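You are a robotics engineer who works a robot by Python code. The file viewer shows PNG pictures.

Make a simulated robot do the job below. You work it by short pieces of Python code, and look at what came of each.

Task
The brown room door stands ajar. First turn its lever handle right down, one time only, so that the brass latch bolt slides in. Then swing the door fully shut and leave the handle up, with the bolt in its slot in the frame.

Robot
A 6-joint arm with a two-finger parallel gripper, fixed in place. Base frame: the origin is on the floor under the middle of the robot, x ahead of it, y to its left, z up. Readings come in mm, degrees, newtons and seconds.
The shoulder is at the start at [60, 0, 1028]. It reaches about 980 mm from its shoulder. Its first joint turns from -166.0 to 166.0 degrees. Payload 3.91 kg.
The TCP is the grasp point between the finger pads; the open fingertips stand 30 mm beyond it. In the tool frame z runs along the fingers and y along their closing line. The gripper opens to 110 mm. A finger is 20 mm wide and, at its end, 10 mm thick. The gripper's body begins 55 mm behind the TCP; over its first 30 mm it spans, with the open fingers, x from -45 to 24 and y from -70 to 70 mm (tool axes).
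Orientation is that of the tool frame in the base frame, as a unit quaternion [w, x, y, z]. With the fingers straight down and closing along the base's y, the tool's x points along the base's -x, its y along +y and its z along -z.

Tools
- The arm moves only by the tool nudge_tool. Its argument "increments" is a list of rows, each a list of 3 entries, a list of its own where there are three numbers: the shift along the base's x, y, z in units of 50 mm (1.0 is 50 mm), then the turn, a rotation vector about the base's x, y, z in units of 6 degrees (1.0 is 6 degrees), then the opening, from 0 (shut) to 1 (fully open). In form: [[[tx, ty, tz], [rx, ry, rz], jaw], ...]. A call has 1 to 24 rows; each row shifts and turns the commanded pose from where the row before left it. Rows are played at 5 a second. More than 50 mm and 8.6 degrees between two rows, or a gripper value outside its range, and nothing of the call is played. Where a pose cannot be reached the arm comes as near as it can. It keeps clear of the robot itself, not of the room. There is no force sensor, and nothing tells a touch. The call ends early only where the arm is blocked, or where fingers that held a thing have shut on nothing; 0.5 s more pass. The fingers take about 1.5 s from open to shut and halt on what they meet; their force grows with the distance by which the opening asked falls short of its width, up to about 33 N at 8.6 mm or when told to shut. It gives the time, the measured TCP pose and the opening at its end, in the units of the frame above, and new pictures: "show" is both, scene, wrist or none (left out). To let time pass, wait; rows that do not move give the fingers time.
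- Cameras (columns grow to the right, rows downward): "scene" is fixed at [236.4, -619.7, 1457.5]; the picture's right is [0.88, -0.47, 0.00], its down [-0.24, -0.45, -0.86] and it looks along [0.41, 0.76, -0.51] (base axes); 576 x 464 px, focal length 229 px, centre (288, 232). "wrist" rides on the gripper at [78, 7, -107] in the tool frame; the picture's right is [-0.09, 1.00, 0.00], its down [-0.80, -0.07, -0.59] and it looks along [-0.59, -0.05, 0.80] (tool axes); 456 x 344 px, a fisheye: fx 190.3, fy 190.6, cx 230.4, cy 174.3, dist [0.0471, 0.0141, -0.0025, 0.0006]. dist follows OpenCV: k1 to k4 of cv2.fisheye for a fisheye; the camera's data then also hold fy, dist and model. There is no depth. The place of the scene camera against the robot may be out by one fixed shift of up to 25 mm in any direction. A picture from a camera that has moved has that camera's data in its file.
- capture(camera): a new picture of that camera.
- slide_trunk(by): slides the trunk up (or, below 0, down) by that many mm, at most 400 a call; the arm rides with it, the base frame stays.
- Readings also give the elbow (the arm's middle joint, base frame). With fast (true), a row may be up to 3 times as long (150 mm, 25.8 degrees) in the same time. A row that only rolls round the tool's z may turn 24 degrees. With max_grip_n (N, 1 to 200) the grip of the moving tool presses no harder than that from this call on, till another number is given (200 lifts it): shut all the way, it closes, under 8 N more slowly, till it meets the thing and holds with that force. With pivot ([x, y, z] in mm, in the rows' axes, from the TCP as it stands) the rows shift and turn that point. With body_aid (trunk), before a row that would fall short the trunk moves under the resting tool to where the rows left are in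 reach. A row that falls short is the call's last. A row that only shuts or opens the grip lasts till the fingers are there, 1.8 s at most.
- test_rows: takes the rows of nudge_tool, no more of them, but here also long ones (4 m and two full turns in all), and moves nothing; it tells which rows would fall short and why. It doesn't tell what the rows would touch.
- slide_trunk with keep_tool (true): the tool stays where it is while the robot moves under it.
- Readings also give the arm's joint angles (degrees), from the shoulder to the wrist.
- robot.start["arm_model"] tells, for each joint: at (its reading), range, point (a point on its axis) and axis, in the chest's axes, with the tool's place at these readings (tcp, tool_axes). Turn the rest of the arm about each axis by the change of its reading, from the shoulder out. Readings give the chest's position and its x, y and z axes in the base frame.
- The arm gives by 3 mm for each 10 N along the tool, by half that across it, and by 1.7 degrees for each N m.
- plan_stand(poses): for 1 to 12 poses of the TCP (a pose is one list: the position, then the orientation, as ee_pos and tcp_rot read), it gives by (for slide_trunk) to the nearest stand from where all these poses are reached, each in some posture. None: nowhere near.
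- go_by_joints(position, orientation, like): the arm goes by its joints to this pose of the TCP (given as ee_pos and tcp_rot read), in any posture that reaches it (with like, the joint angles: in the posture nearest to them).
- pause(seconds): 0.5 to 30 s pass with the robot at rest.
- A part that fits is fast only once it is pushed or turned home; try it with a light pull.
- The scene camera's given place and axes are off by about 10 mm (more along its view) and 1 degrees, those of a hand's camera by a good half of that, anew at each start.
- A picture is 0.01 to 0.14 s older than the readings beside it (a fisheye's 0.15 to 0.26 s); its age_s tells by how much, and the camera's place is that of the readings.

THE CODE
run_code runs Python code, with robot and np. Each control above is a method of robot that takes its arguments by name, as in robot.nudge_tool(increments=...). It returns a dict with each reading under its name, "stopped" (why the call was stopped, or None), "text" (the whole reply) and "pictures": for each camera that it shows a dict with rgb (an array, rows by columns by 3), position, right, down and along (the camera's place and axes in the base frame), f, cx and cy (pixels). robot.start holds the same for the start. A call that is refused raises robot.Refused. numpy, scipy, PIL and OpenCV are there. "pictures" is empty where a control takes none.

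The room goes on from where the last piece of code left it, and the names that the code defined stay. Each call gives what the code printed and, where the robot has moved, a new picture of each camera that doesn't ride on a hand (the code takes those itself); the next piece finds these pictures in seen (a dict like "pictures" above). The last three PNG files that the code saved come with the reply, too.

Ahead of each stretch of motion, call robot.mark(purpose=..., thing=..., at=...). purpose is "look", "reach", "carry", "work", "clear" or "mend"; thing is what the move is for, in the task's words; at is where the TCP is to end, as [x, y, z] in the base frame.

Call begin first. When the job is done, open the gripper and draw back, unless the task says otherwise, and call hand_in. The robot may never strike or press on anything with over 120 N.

Request:
begin()

```text
The code runs in /workdir/runs/start0.
clock: 0.0
ee_pos: [90.2, 459.4, 1213.7]
tcp_rot: [0.0, 0.001, 1.0, 0.0]
gripper_width: 109.8
joint angles: [-86.3, 7.2, 0.0, 89.1, 0.0, 83.7, 86.3]
elbow: [67.1, 86.8, 1419.9]
trunk travel left (down, up): [-453.0, 157.0]
chest position: [-0.3, 0.6, 1027.5]
chest axes: [[1.0, 0.0004, 0.0], [-0.0004, 1.0, -0.0001], [0.0, 0.0001, 1.0]]
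at 0 s; pictures: scene
```

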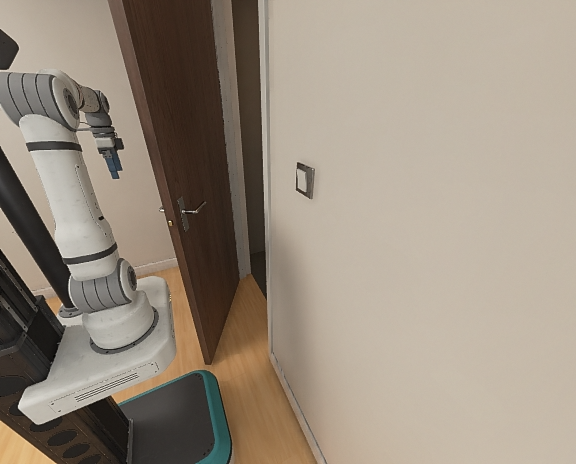

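```python
import numpy as np, cv2
from PIL import Image
s=robot.start
for k,v in s.items():
    if k not in('pictures',): print(k, v)
for k,p in s['pictures'].items():
    print(k,{a:b for a,b in p.items() if a!='rgb'})
sc=robot.capture(camera='scene'); print(sc['text'])
w=robot.capture(camera='wrist'); print(w['text'])
ps=sc['pictures']['scene']; pw=w['pictures']['wrist']
print({a:b for a,b in pw.items() if a!='rgb'})
Image.fromarray(ps['rgb']).resize((1152,928),Image.LANCZOS).save('s.png')
Image.fromarray(ps['rgb'][160:280,130:290]).resize((1280,960),Image.BICUBIC).save('s2.png')
Image.fromarray(pw['rgb']).resize((912,688),Image.LANCZOS).save('w.png')
```

```text
stopped None
text clock: 0.0
ee_pos: [90.2, 459.4, 1213.7]
tcp_rot: [0.0, 0.001, 1.0, 0.0]
gripper_width: 109.8
joint angles: [-86.3, 7.2, 0.0, 89.1, 0.0, 83.7, 86.3]
elbow: [67.1, 86.8, 1419.9]
trunk travel left (down, up): [-453.0, 157.0]
chest position: [-0.3, 0.6, 1027.5]
chest axes: [[1.0, 0.0004, 0.0], [-0.0004, 1.0, -0.0001], [0.0, 0.0001, 1.0]]
clock 0.0
ee_pos [90.2, 459.4, 1213.7]
tcp_rot [0.0, 0.001, 1.0, 0.0]
gripper_width 109.8
joint angles [-86.3, 7.2, 0.0, 89.1, 0.0, 83.7, 86.3]
elbow [67.1, 86.8, 1419.9]
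trunk travel left (down, up) [-453.0, 157.0]
chest position [-0.3, 0.6, 1027.5]
chest axes [[1.0, 0.0004, 0.0], [-0.0004, 1.0, -0.0001], [0.0, 0.0001, 1.0]]
arm_model {'at': [-86.27, 7.18, 0.0, 89.08, 0.0, 83.74, 86.25], 'range': [[-164.0, 164.0], [-84.0, 118.0], [0.0, 0.0], [2.0, 147.0], [-164.0, 164.0], [-115.0, 115.0], [-172.0, 172.0]], 'point': [[60.0, -0.1, -159.8], [60.0, -0.1, 0.2], [61.0, 14.9, 119.2], [65.7, 87.2, 392.3], [73.7, 208.8, 417.0], [89.9, 458.4, 389.5], [89.9, 458.3, 319.5]], 'axis': [[0.0, 0.0001, -1.0], [-0.9979, 0.065, 0.0], [0.0, 0.0, 0.0], [-0.9979, 0.065, 0.0], [0.0646, 0.9919, -0.1091], [-0.9979, 0.065, 0.0], [0.0, 0.0, -1.0]], 'slides': [False, False, False, False, False, False, False], 'tcp': [89.9, 458.3, 184.5], 'tool_axes': [[-1.0, -0.0004, 0.0], [-0.0004, 1.0, 0.0], [0.0, 0.0, -1.0]]}
scene {'position': array([ 236.4, -619.7, 1457.5]), 'right': array([ 0.8804, -0.4742,  0.    ]), 'down': array([-0.2425, -0.4501, -0.8594]), 'along': array([ 0.4076,  0.7566, -0.5113]), 'f': 229.0, 'cx': 288.0, 'cy': 232.0, 'age_s': 0.043}
wrist {'position': array([  12.8,  463.5, 1318.1]), 'right': array([ 8.800e-02,  9.961e-01, -3.000e-04]), 'down': array([ 0.8013, -0.0706,  0.5942]), 'along': array([ 0.5918, -0.0525, -0.8043]), 'f': 190.3, 'cx': 230.4, 'cy': 174.3, 'fy': 190.6, 'dist': array([ 0.0471,  0.0141, -0.0025,  0.0006]), 'model': 'fisheye', 'age_s': 0.174}
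taken
taken
{'position': array([  12.8,  463.5, 1318.1]), 'right': array([ 8.800e-02,  9.961e-01, -3.000e-04]), 'down': array([ 0.8013, -0.0706,  0.5942]), 'along': array([ 0.5918, -0.0525, -0.8043]), 'f': 190.3, 'cx': 230.4, 'cy': 174.3, 'fy': 190.6, 'dist': array([ 0.0471,  0.0141, -0.0025,  0.0006]), 'model': 'fisheye', 'age_s': 0.174}
at 0 s; pictures: s.png, s2.png, w.png
```

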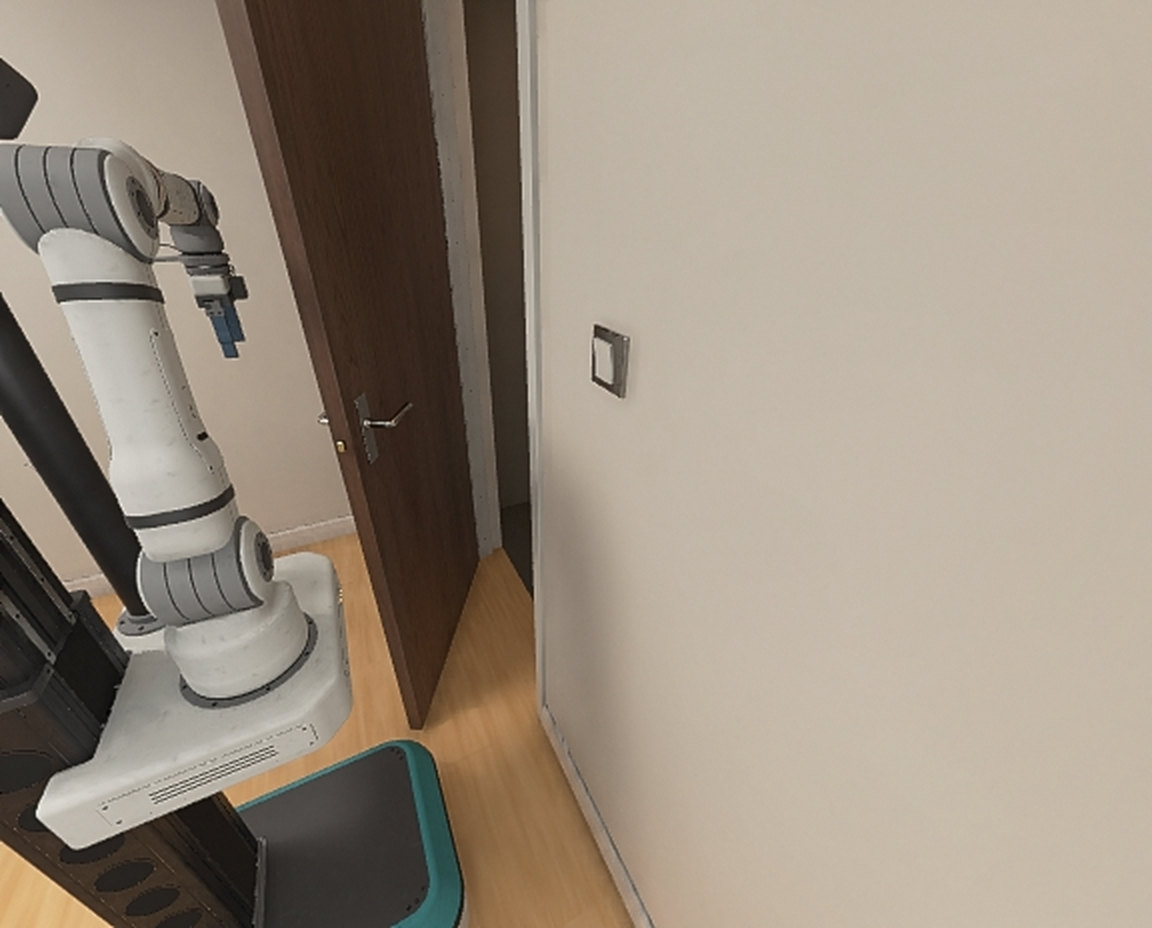

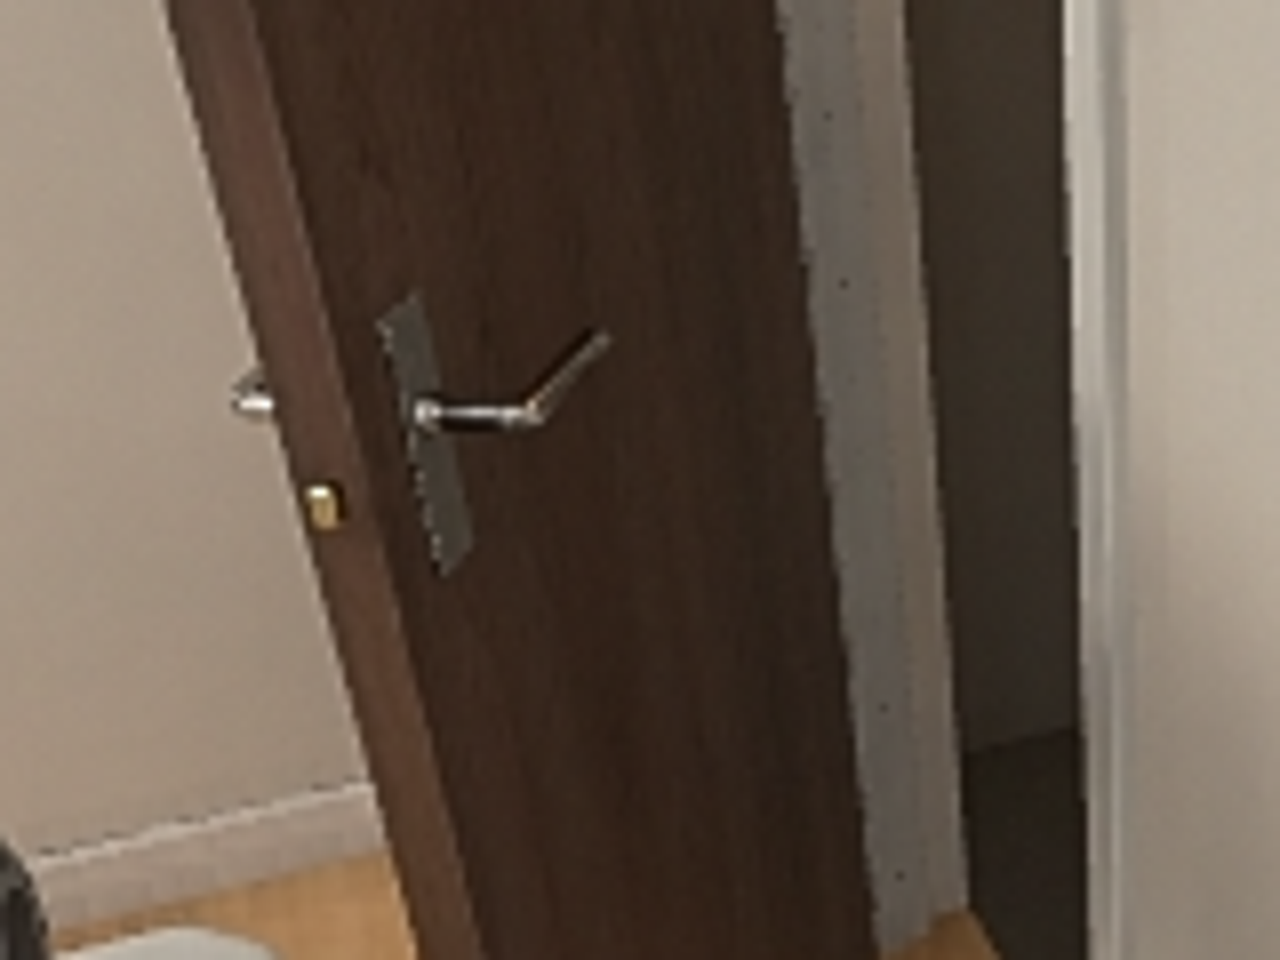

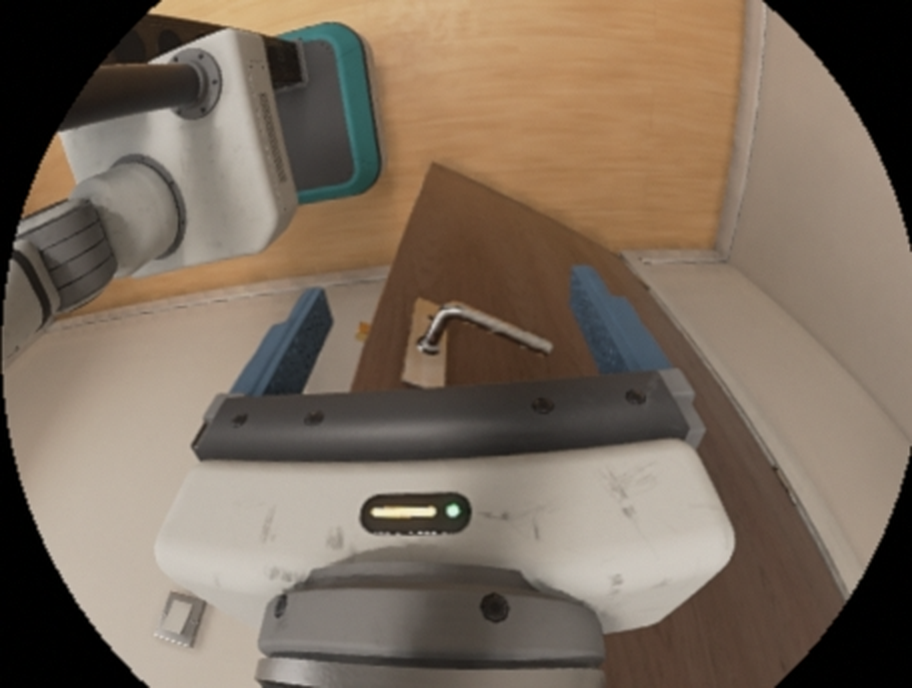

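```python
from scipy.spatial.transform import Rotation as Rot
def ray(p,u,v):
    if p.get('model')=='fisheye':
        K=np.array([[p['f'],0,p['cx']],[0,p['fy'],p['cy']],[0,0,1.]])
        x=(u-p['cx'])/p['f']; y=(v-p['cy'])/p['fy']
        td=np.hypot(x,y); k=p['dist']; t=td
        for i in range(20):
            t-= (t*(1+k[0]*t**2+k[1]*t**4+k[2]*t**6+k[3]*t**8)-td)/(1+3*k[0]*t**2+5*k[1]*t**4+7*k[2]*t**6+9*k[3]*t**8)
        d=np.array([np.sin(t)*x/max(td,1e-9),np.sin(t)*y/max(td,1e-9),np.cos(t)])
    else:
        d=np.array([(u-p['cx'])/p['f'],(v-p['cy'])/p['f'],1]); d/=np.linalg.norm(d)
    return np.array(p['position'],float), d[0]*p['right']+d[1]*p['down']+d[2]*p['along']
def proj(p,X):
    d=np.array(X,float)-p['position']; x,y,z=d@p['right'],d@p['down'],d@p['along']
    if p.get('model')=='fisheye':
        r=np.hypot(x,y); t=np.arctan2(r,z); k=p['dist']
        td=t*(1+k[0]*t**2+k[1]*t**4+k[2]*t**6+k[3]*t**8)
        return np.array([p['cx']+p['f']*td*x/r,p['cy']+p['fy']*td*y/r])
    return np.array([p['cx']+p['f']*x/z,p['cy']+p['f']*y/z])
def onz(p,u,v,z=0):
    o,d=ray(p,u,v); return o+d*(z-o[2])/d[2]
def tri(*rs):
    A=np.zeros((3,3));b=np.zeros(3)
    for o,d in rs:
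        M=np.eye(3)-np.outer(d,d);A+=M;b+=M@o
    X=np.linalg.solve(A,b)
    return X,[round(float(np.linalg.norm(np.cross(X-o,d))),1) for o,d in rs]
np.set_printoptions(precision=1,suppress=True)
def crop(p,u0,v0,u1,v1,k,name,gain=1.0):
    im=p['rgb'][v0:v1,u0:u1]
    im=cv2.resize(im,None,fx=k,fy=k,interpolation=cv2.INTER_CUBIC)
    im=np.clip(255*(im/255.)**(1/gain),0,255).astype(np.uint8).copy()
    st=10 if k>=5 else 20
    for u in range((u0//st+1)*st,u1,st):
        x=int((u-u0+.5)*k); cv2.line(im,(x,0),(x,8),(0,255,0),1); cv2.putText(im,str(u),(x-12,20),0,.38,(0,255,0),1)
    for v in range((v0//st+1)*st,v1,st):
        y=int((v-v0+.5)*k); cv2.line(im,(0,y),(8,y),(0,255,0),1); cv2.putText(im,str(v),(10,y+4),0,.38,(0,255,0),1)
    Image.fromarray(im).save(name)
for n,(u,v) in dict(free_front=(205.5,363.5),free_back=(211,363.5),hinge_back=(239.5,279),jamb=(250,273.5),nearjamb=(271,354),wall=(320,463)).items():
    print('scene',n,onz(ps,u,v,5))
for n,(u,v) in dict(free_front=(216.5,81),hinge=(311,127),corner=(358,125),wall=(194,133),wall2=(30,158)).items():
    print('wrist',n,onz(pw,u,v,5))
print('latch',tri(ray(ps,170,222.7),ray(pw,182,165.5)))
print('elbow',tri(ray(ps,160,209.5),ray(pw,224,155)))
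crop(pw,165,125,295,205,9,'w.png',1.2)
crop(ps,190,250,300,380,7,'s.png',1.3)
crop(pw,190,60,400,200,5,'w2.png',1.3)
```

```text
scene free_front [165.8 347.3   5. ]
scene free_back [196.4 330.9   5. ]
scene hinge_back [598.4 995.4   5. ]
scene jamb [ 710.1 1021.5    5. ]
scene nearjamb [555.7 207.6   5. ]
scene wall [ 537.8 -370.7    5. ]
wrist free_front [204.6 353.5   5. ]
wrist hinge [ 583.3 1035.5    5. ]
wrist corner [ 570.1 1466.5    5. ]
wrist wall [569.2 138.1   5. ]
wrist wall2 [  544.1 -1901.6     5. ]
latch (array([ 205.9,  348.4, 1007.6]), [4.5, 4.5])
elbow (array([ 177.4,  437.3, 1035. ]), [1.4, 1.4])
at 0 s; pictures: w.png, s.png, w2.png
```

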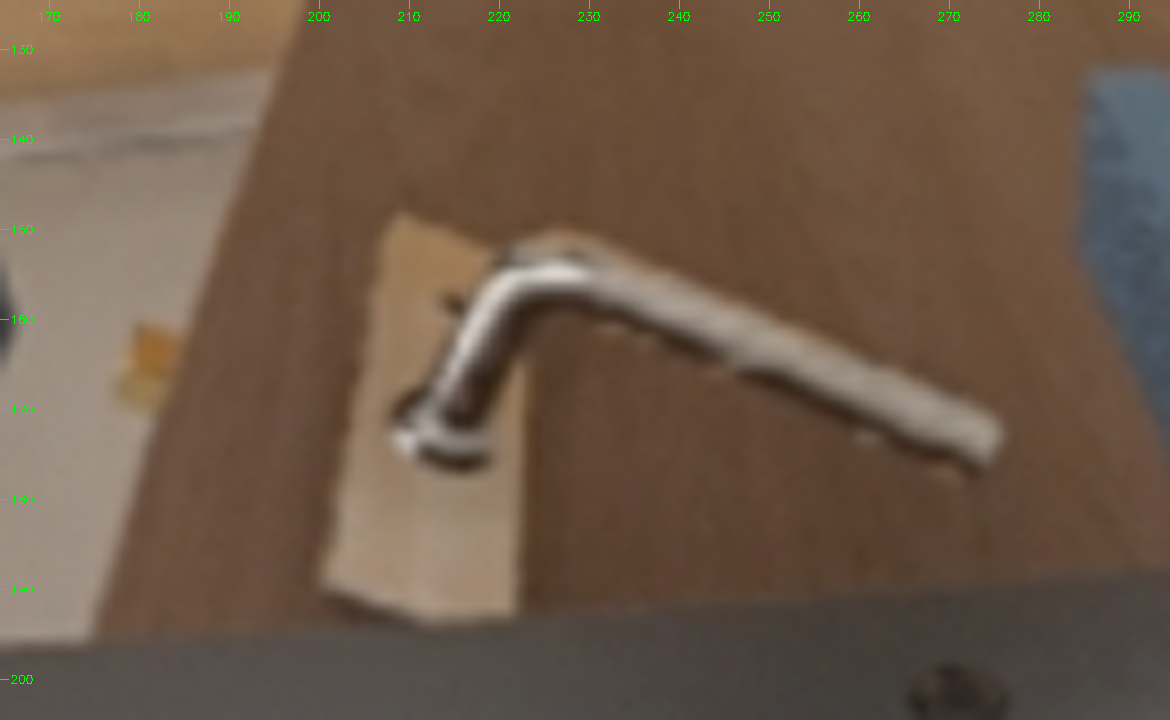

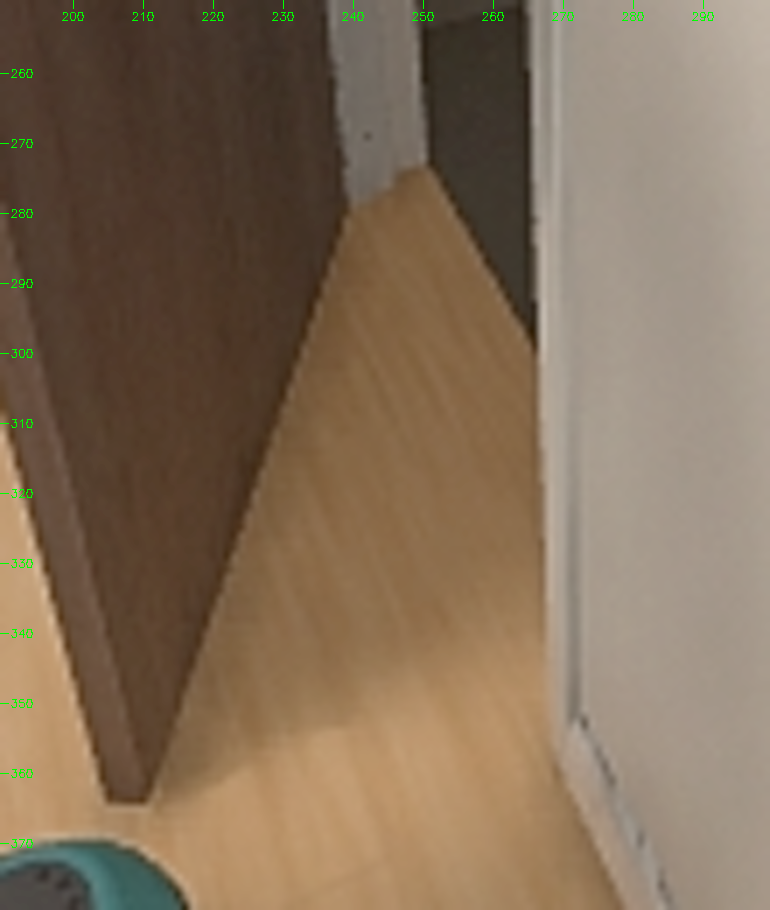

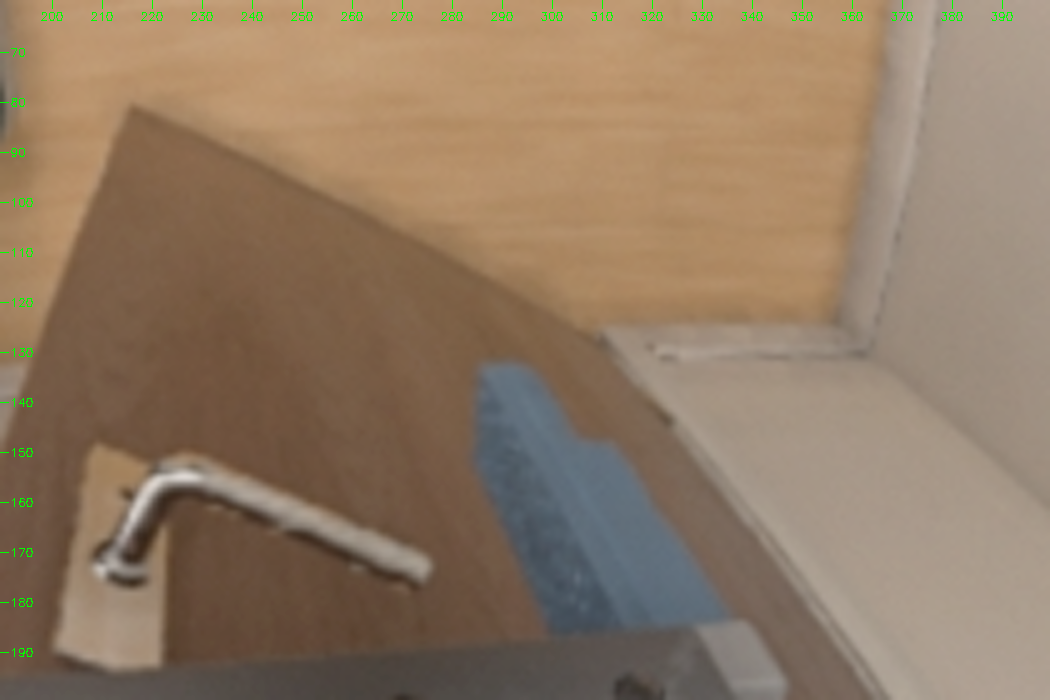

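```python
from scipy.optimize import least_squares
am=s['arm_model']; J=[0,1,3,4,5,6]
q0=np.array(am['at'])[J]; rng=np.array(am['range'])[J]; PT=np.array(am['point'])[J]; AX=np.array(am['axis'])[J]
AX=AX/np.linalg.norm(AX,axis=1)[:,None]
def fk(q,ch=1027.5):
    R=np.eye(3);t=np.zeros(3);pts=[]
    for i in range(6):
        pts.append(R@PT[i]+t)
        Ri=Rot.from_rotvec(AX[i]*np.radians(q[i]-q0[i])).as_matrix()
        t=t+R@(PT[i]-Ri@PT[i]); R=R@Ri
    c=np.array([0,0.6,ch])
    return R@np.array(am['tcp'])+t+c, R@np.array(am['tool_axes']).T, np.array(pts)+c
def ik(p,R,qi,ch=1027.5):
    def f(q):
        a,b,_=fk(q,ch); return np.r_[a-p,300*Rot.from_matrix(b@R.T).as_rotvec()]
    r=least_squares(f,qi); return r.x,np.linalg.norm(r.fun)
def Rq(q): return Rot.from_quat([q[1],q[2],q[3],q[0]]).as_matrix()
def rv(a,deg): a=np.array(a,float); return Rot.from_rotvec(a/np.linalg.norm(a)*np.radians(deg)).as_matrix()
for z in (1020,1035,1050):
    print(z,[onz(pw,u,v,z) for u,v in [(213.5,172),(222,153),(274.5,173.5)]])
H=np.array([585,1030,0.]); a0=np.radians(30)
d=np.array([np.sin(a0),np.cos(a0),0]); n=np.array([np.cos(a0),-np.sin(a0),0]); E=np.array([177,437,1035.])
for ch in (1027.5,1150):
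  for sg in (-1,1):
    for tilt,yaw in ((0,0),(0,15),(15,0),(25,0),(15,15)):
        x=sg*d; z=n; R=np.c_[x,np.cross(z,x),z]; R=rv(d,tilt)@rv([0,0,1],yaw)@R
        G=E+80*d
        out=[];q=q0.copy()
        P0=np.array(s['ee_pos']);R0=Rq(s['tcp_rot']); P1=G-70*R[:,2]
        w=Rot.from_matrix(R@R0.T).as_rotvec()
        for t in np.linspace(0,1,12): q,e=ik(P0+(P1-P0)*t,Rot.from_rotvec(w*t).as_matrix()@R0,q,ch)
        out.append(q)
        q,e=ik(G,R,q,ch); out.append(q)
        T=rv(n,-45); G2=E+T@(G-E); R2=T@R
        q,e=ik(G2,R2,q,ch); out.append(q)
        for an in (15,31):
            S=rv([0,0,1],an); q,e=ik(H+S@(G2-H),S@R2,q,ch)
        out.append(q)
        print(ch,sg,tilt,yaw,G2,*[np.round(o).astype(int) for o in out])
```

```text
1020 [array([ 223.8,  412. , 1020. ]), array([ 183.2,  433.1, 1020. ]), array([ 237.8,  530.8, 1020. ])]
1035 [array([ 213.2,  414.5, 1035. ]), array([ 174.7,  434.7, 1035. ]), array([ 226.5,  527.4, 1035. ])]
1050 [array([ 202.5,  417.1, 1050. ]), array([ 166.1,  436.2, 1050. ]), array([ 215.2,  524.1, 1050. ])]
1027.5 -1 0 0 [205.3 486.  978.4] [-97  52  77 -64 118  46] [-92  48  88 -66 112  50] [-93  51  92 -63 109  12] [ -53   40  119 -126   77   28]
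1027.5 -1 0 15 [205.3 486.  978.4] [-101   45   93  -70  107   51] [-94  42  98 -75 102  52] [-95  44 100 -64  95  13] [ -49   33  123 -137   62   30]
1027.5 -1 15 0 [205.3 486.  978.4] [-97  46  78 -56 110  45] [-91  42  88 -58 103  48] [-91  50  85 -51 109  10] [ -55   38  113 -107   69   16]
1027.5 -1 25 0 [205.3 486.  978.4] [-95  41  78 -50 104  43] [-90  39  88 -52  96  46] [-89  50  82 -44 109  10] [-55  38 107 -94  66   5]
1027.5 -1 15 15 [205.3 486.  978.4] [-100   38   93  -63   98   50] [-94  37  99 -67  92  52] [-92  43  94 -53  94  11] [ -52   31  118 -114   52   17]
1027.5 1 0 0 [205.3 486.  978.4] [-97  52  77 -64 118 226] [-92  48  88 -66 112 230] [-93  51  92 -63 109 192] [ -53   40  119 -126   77  208]
1027.5 1 0 15 [205.3 486.  978.4] [-101   45   93  -70  107  231] [-94  42  98 -75 102 232] [-95  44 100 -64  95 193] [ -49   33  123 -137   62  210]
1027.5 1 15 0 [205.3 486.  978.4] [-97  46  78 -56 110 225] [-91  42  88 -58 103 228] [-91  50  85 -51 109 190] [ -55   38  113 -107   69  196]
1027.5 1 25 0 [205.3 486.  978.4] [-95  41  78 -50 104 223] [-90  39  88 -52  96 226] [-89  50  82 -44 109 190] [-55  38 107 -94  66 185]
1027.5 1 15 15 [205.3 486.  978.4] [-100   38   93  -63   98  230] [-94  37  99 -67  92 232] [-92  43  94 -53  94 191] [ -52   31  118 -114   52  197]
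1150 -1 0 0 [205.3 486.  978.4] [-97  64  75 -60 113  55] [-92  60  85 -63 108  59] [-93  65  86 -60 105  20] [ -53   57  113 -128   84   37]
1150 -1 0 15 [205.3 486.  978.4] [-101   58   90  -68  103   61] [-94  56  96 -73  99  63] [-95  58  96 -64  91  22] [ -49   51  120 -141   72   40]
1150 -1 15 0 [205.3 486.  978.4] [-97  56  79 -53 103  54] [-91  54  88 -56  96  58] [-91  63  82 -49 103  18] [ -55   53  109 -111   73   28]
1150 -1 25 0 [205.3 486.  978.4] [-95  51  81 -48  96  53] [-90  50  90 -51  89  56] [-89  62  79 -42 102  16] [-55  52 105 -99  67  19]
1150 -1 15 15 [205.3 486.  978.4] [-100   50   93  -62   92   61] [-94  50  99 -67  87  64] [-92  56  92 -53  88  20] [ -52   47  116 -123   59   32]
1150 1 0 0 [205.3 486.  978.4] [-97  64  75 -60 113 235] [-92  60  85 -63 108 239] [-93  65  86 -60 105 200] [ -53   57  113 -128   84  217]
1150 1 0 15 [205.3 486.  978.4] [-101   58   90  -68  103  241] [-94  56  96 -73  99 243] [-95  58  96 -64  91 202] [ -49   51  120 -141   72  220]
1150 1 15 0 [205.3 486.  978.4] [-97  56  79 -53 103 234] [-91  54  88 -56  96 238] [-91  63  82 -49 103 198] [ -55   53  109 -111   73  208]
1150 1 25 0 [205.3 486.  978.4] [-95  51  81 -48  96 233] [-90  50  90 -51  89 236] [-89  62  79 -42 102 196] [-55  52 105 -99  67 199]
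1150 1 15 15 [205.3 486.  978.4] [-100   50   93  -62   92  241] [-94  50  99 -67  87 244] [-92  56  92 -53  88 200] [ -52   47  116 -123   59  212]
at 0 s; pictures: none, as the robot has not moved
```

```python
cmdP=np.array(s['ee_pos'],float); cmdR=Rq(s['tcp_rot']); views=[(pw,cmdP.copy(),cmdR.copy())]
def rows_for(poses):
    P,R=cmdP.copy(),cmdR.copy(); rows=[]
    for p,r,j in poses:
        rows.append([((p-P)/50).tolist(),(np.degrees(Rot.from_matrix(r@R.T).as_rotvec())/6).tolist(),float(j)]); P,R=p,r
    return rows
def play(poses,**kw):
    global cmdP,cmdR,last
    r=robot.nudge_tool(increments=rows_for(poses),show='none',**kw); last=r
    cmdP,cmdR=poses[-1][0].copy(),poses[-1][1].copy()
    print(r['text']); print('stopped',r['stopped'],'cmd',cmdP,'dev',np.array(r['ee_pos'])-cmdP,'rot dev',np.degrees(Rot.from_matrix(Rq(r['tcp_rot'])@cmdR.T).as_rotvec()))
    return r
def snap():
    p=robot.capture(camera='wrist')['pictures']['wrist']; views.append((p,np.array(last['ee_pos']),Rq(last['tcp_rot']))); return p
def prof(N,ramp=3):
    v=np.minimum(1,np.minimum(np.arange(1,N+1),np.arange(N,0,-1))/ramp); return np.cumsum(v)/v.sum()
def line(P1,R1,j0,j1,N,ramp=3):
    w=Rot.from_matrix(R1@cmdR.T).as_rotvec()
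    return [(cmdP+(P1-cmdP)*t,Rot.from_rotvec(w*t).as_matrix()@cmdR,j0+(j1-j0)*t) for t in prof(N,ramp)]
x=-d; Rg=rv(d,15)@np.c_[x,np.cross(n,x),n]; G=E+75*d
P1=G-75*Rg[:,2]; print(P1,Rg)
poses=line(P1,Rg,1,0.5,16)
print(robot.test_rows(increments=rows_for(poses))['text'])
for p,r,j in poses:
    pts=[p+r@np.array(c) for c in [(10,65*j+5,30),(-10,65*j+5,30),(10,-65*j-5,30),(-10,-65*j-5,30),(-45,70,-55),(-45,-70,-55),(24,70,-55),(24,-70,-55),(100,7,-100)]]
    print(round(max((q-E)@n for q in pts)),end=' ')
```

```text
[ 151.8  538.2 1054.4] [[-0.5 -0.2  0.8]
 [-0.9  0.1 -0.5]
 [ 0.  -1.  -0.3]]
every row is in reach
-13 -14 -17 -21 -26 -24 -23 -23 -23 -24 -25 -27 -29 -31 -33 -34
at 0 s; pictures: scene
```

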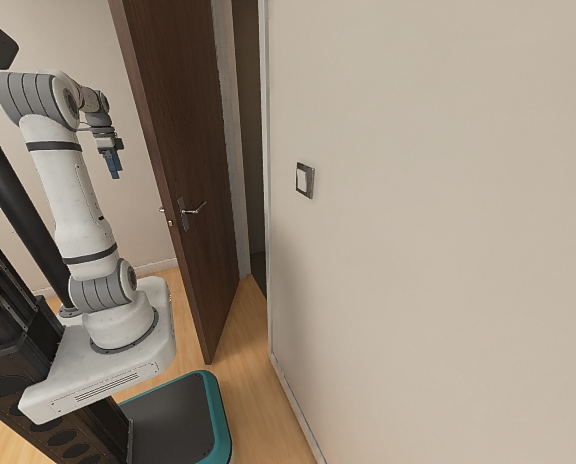

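```python
robot.mark(purpose='reach',thing='lever handle',at=G.round().tolist())
play(poses); p1=snap()
print({a:b for a,b in p1.items() if a!='rgb'})
print(Rq(last['tcp_rot']).T@(p1['position']-last['ee_pos']))
crop(p1,0,0,456,344,3,'w.png',1.2)
```

```text
clock: 3.6
ee_pos: [152.3, 536.0, 1051.0]
tcp_rot: [0.304, -0.398, 0.688, -0.525]
gripper_width: 56.1
joint angles: [-97.1, 45.5, 0.0, 78.4, -54.9, 109.6, 45.2]
elbow: [21.1, 309.4, 1285.6]
joints allow a turn about the tool's z of: [120.0, -210.0]
trunk travel left (down, up): [-453.0, 157.0]
chest position: [-0.4, 0.5, 1027.5]
chest axes: [[1.0, 0.0003, 0.0001], [-0.0003, 1.0, 0.0], [-0.0001, 0.0, 1.0]]
stopped None cmd [ 151.8  538.2 1054.4] dev [ 0.5 -2.2 -3.4] rot dev [0.2 0.2 0.1]
{'position': array([  23.5,  521.8, 1073.6]), 'right': array([-0.2,  0.2, -1. ]), 'down': array([-0.1,  1. ,  0.2]), 'along': array([ 1. ,  0.1, -0.2]), 'f': 190.3, 'cx': 230.4, 'cy': 174.3, 'fy': 190.6, 'dist': array([ 0.,  0., -0.,  0.]), 'model': 'fisheye', 'age_s': 0.172}
[  76.5    5.8 -106.9]
at 4 s; pictures: scene, w.png
```

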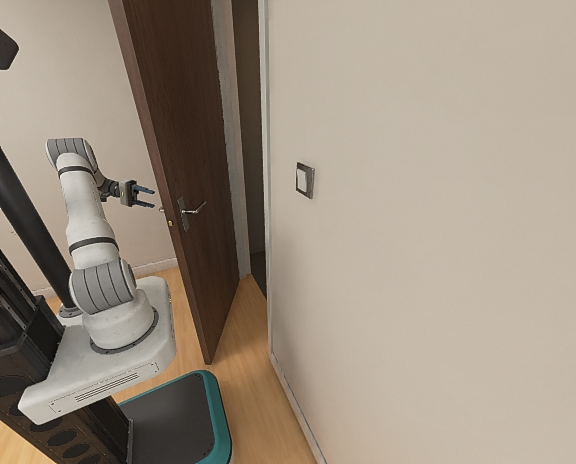

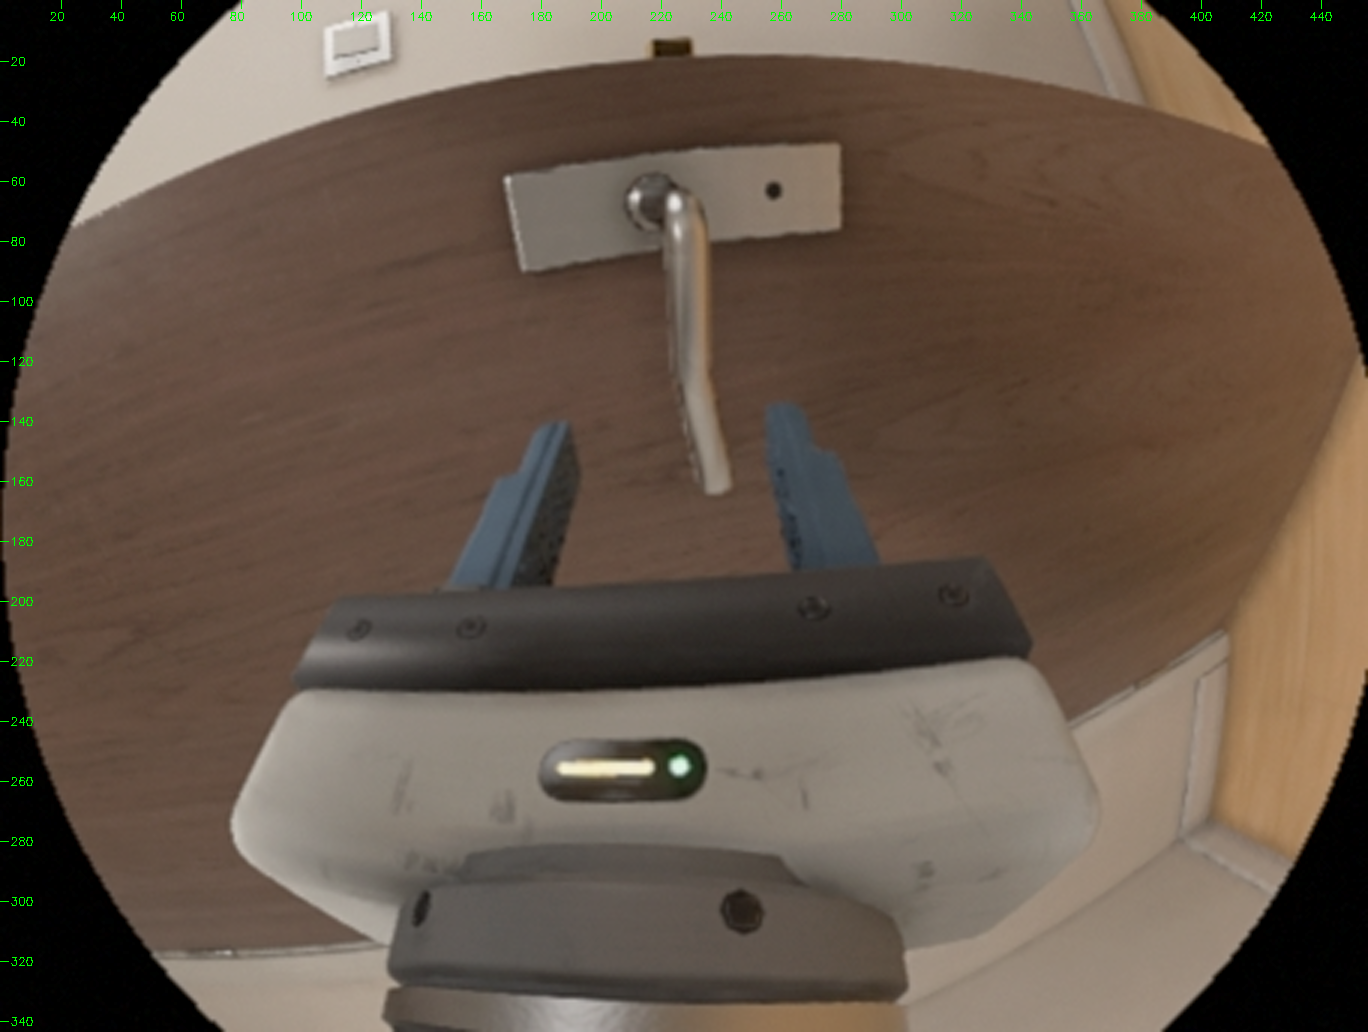

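```python
crop(p1,160,5,290,105,9,'w.png',1.2)
crop(p1,170,95,290,205,9,'w2.png',1.2)
crop(pw,195,140,285,200,13,'w3.png',1.3)
for nme,a,b in [('keyhole',(215,158.3),(257.4,63)),('plate bot free',(208,147.8),(279.3,47.5)),('plate top free',(200,189.7),(168.5,58.7)),('rose',(213.5,172.3),(217,67)),('tip',(275,173.8),(237.3,163.5)),('bolt',(179,165),(223.5,12.5))]:
    print(nme,tri(ray(pw,*a),ray(p1,*b)))
for (p,P,R),wd in zip(views,(109.8,56.1)):
    P=p['position']-R@np.array([78,7,-107])
    print([proj(p,P+R@np.array([xx,sg*wd/2,30])) for sg in(-1,1) for xx in (10,-10)])
```

```text
keyhole (array([221.2, 419.2, 980.6]), [7.2, 7.2])
plate bot free (array([211.8, 403.1, 950.9]), [7.9, 7.9])
plate top free (array([ 219.5,  400.5, 1080.4]), [7.2, 7.2])
rose (array([ 222. ,  419.4, 1029. ]), [7.0, 7.0])
tip (array([ 232.9,  533.7, 1028.1]), [3.6, 3.6])
bolt (array([ 214.3,  347.9, 1008.1]), [7.1, 7.1])
[array([164.1, 147.3]), array([170. , 166.9]), array([296.2, 137.1]), array([294., 158.])]
[array([194.9, 144.2]), array([199.1, 164.6]), array([264.1, 138.9]), array([263.9, 160. ])]
at 4 s; pictures: w.png, w2.png, w3.png
```

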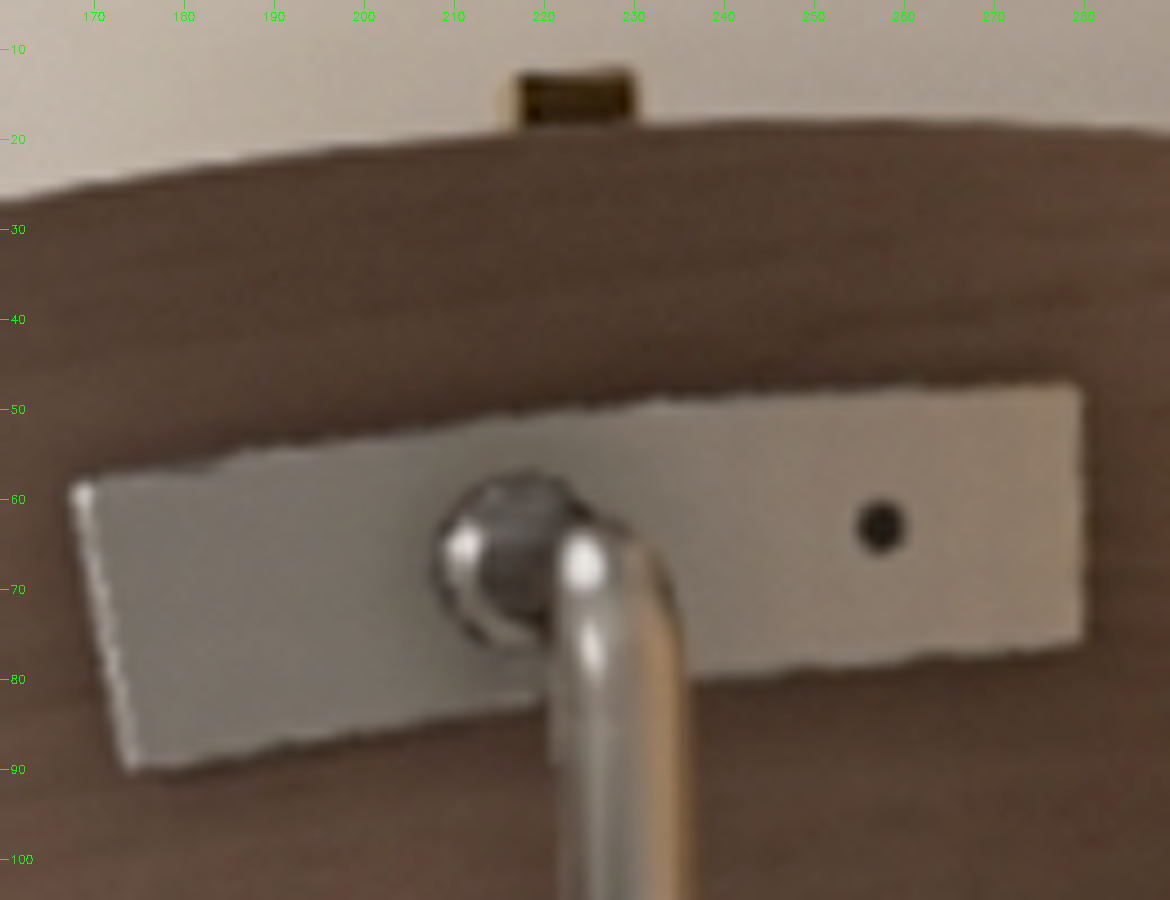

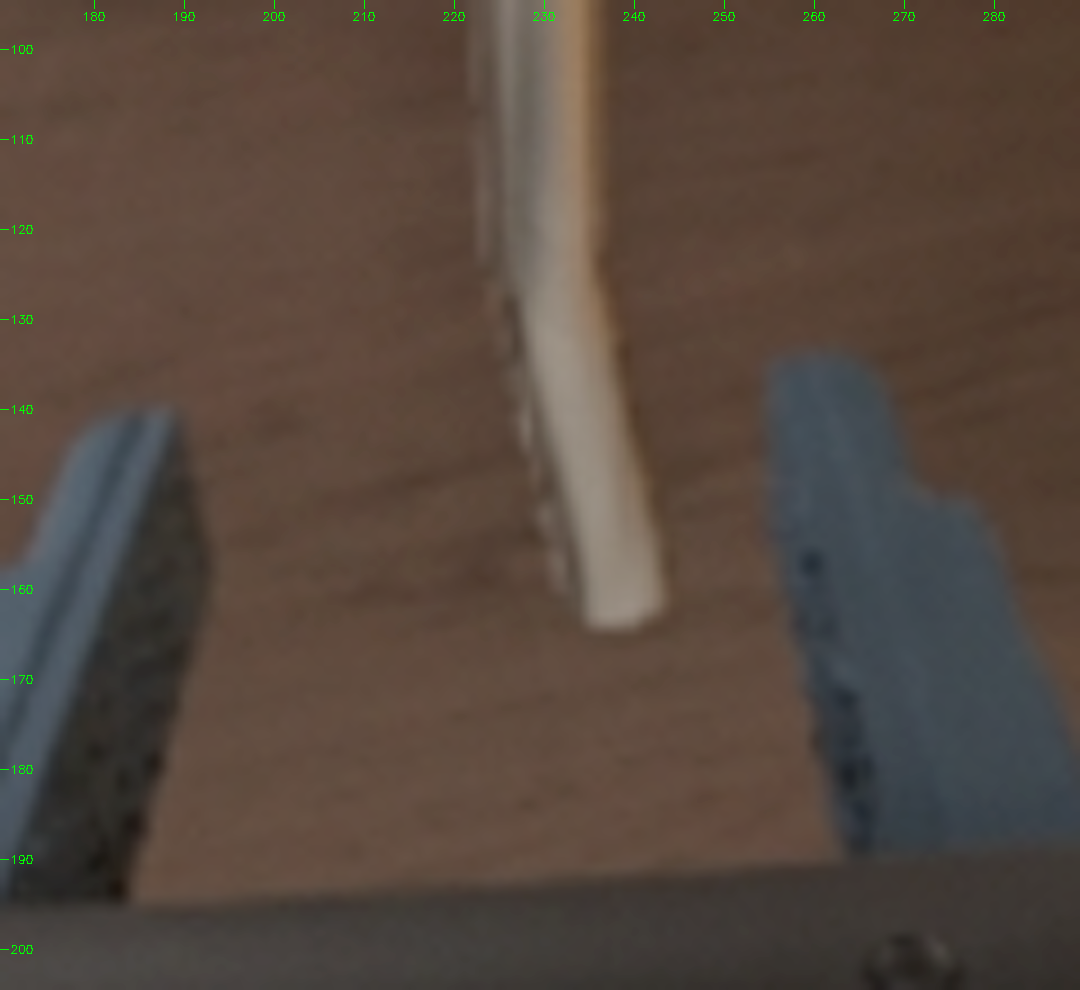

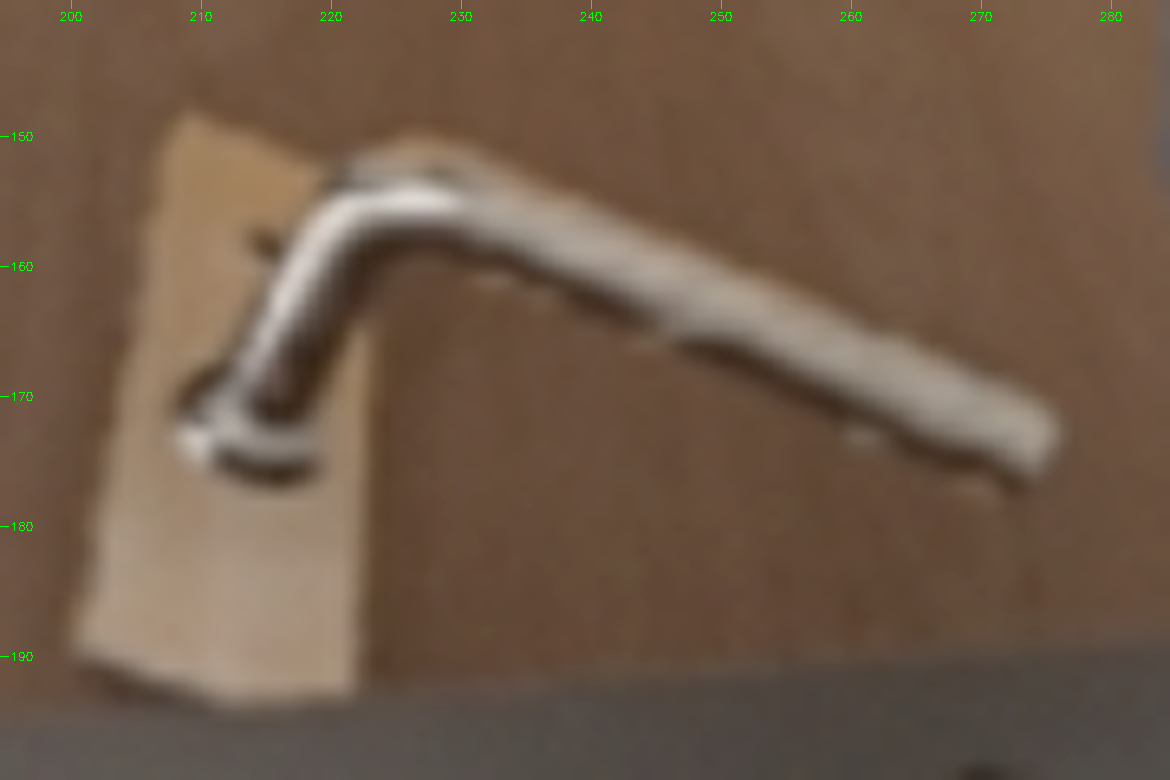

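```python
crop(pw,130,110,320,205,7,'w.png',1.3)
crop(p1,330,0,456,344,4,'w2.png',1.3)
ps1=seen['scene']
crop(ps1,110,170,220,245,12,'w3.png',1.5)
```

```text
at 4 s; pictures: w.png, w2.png, w3.png
```

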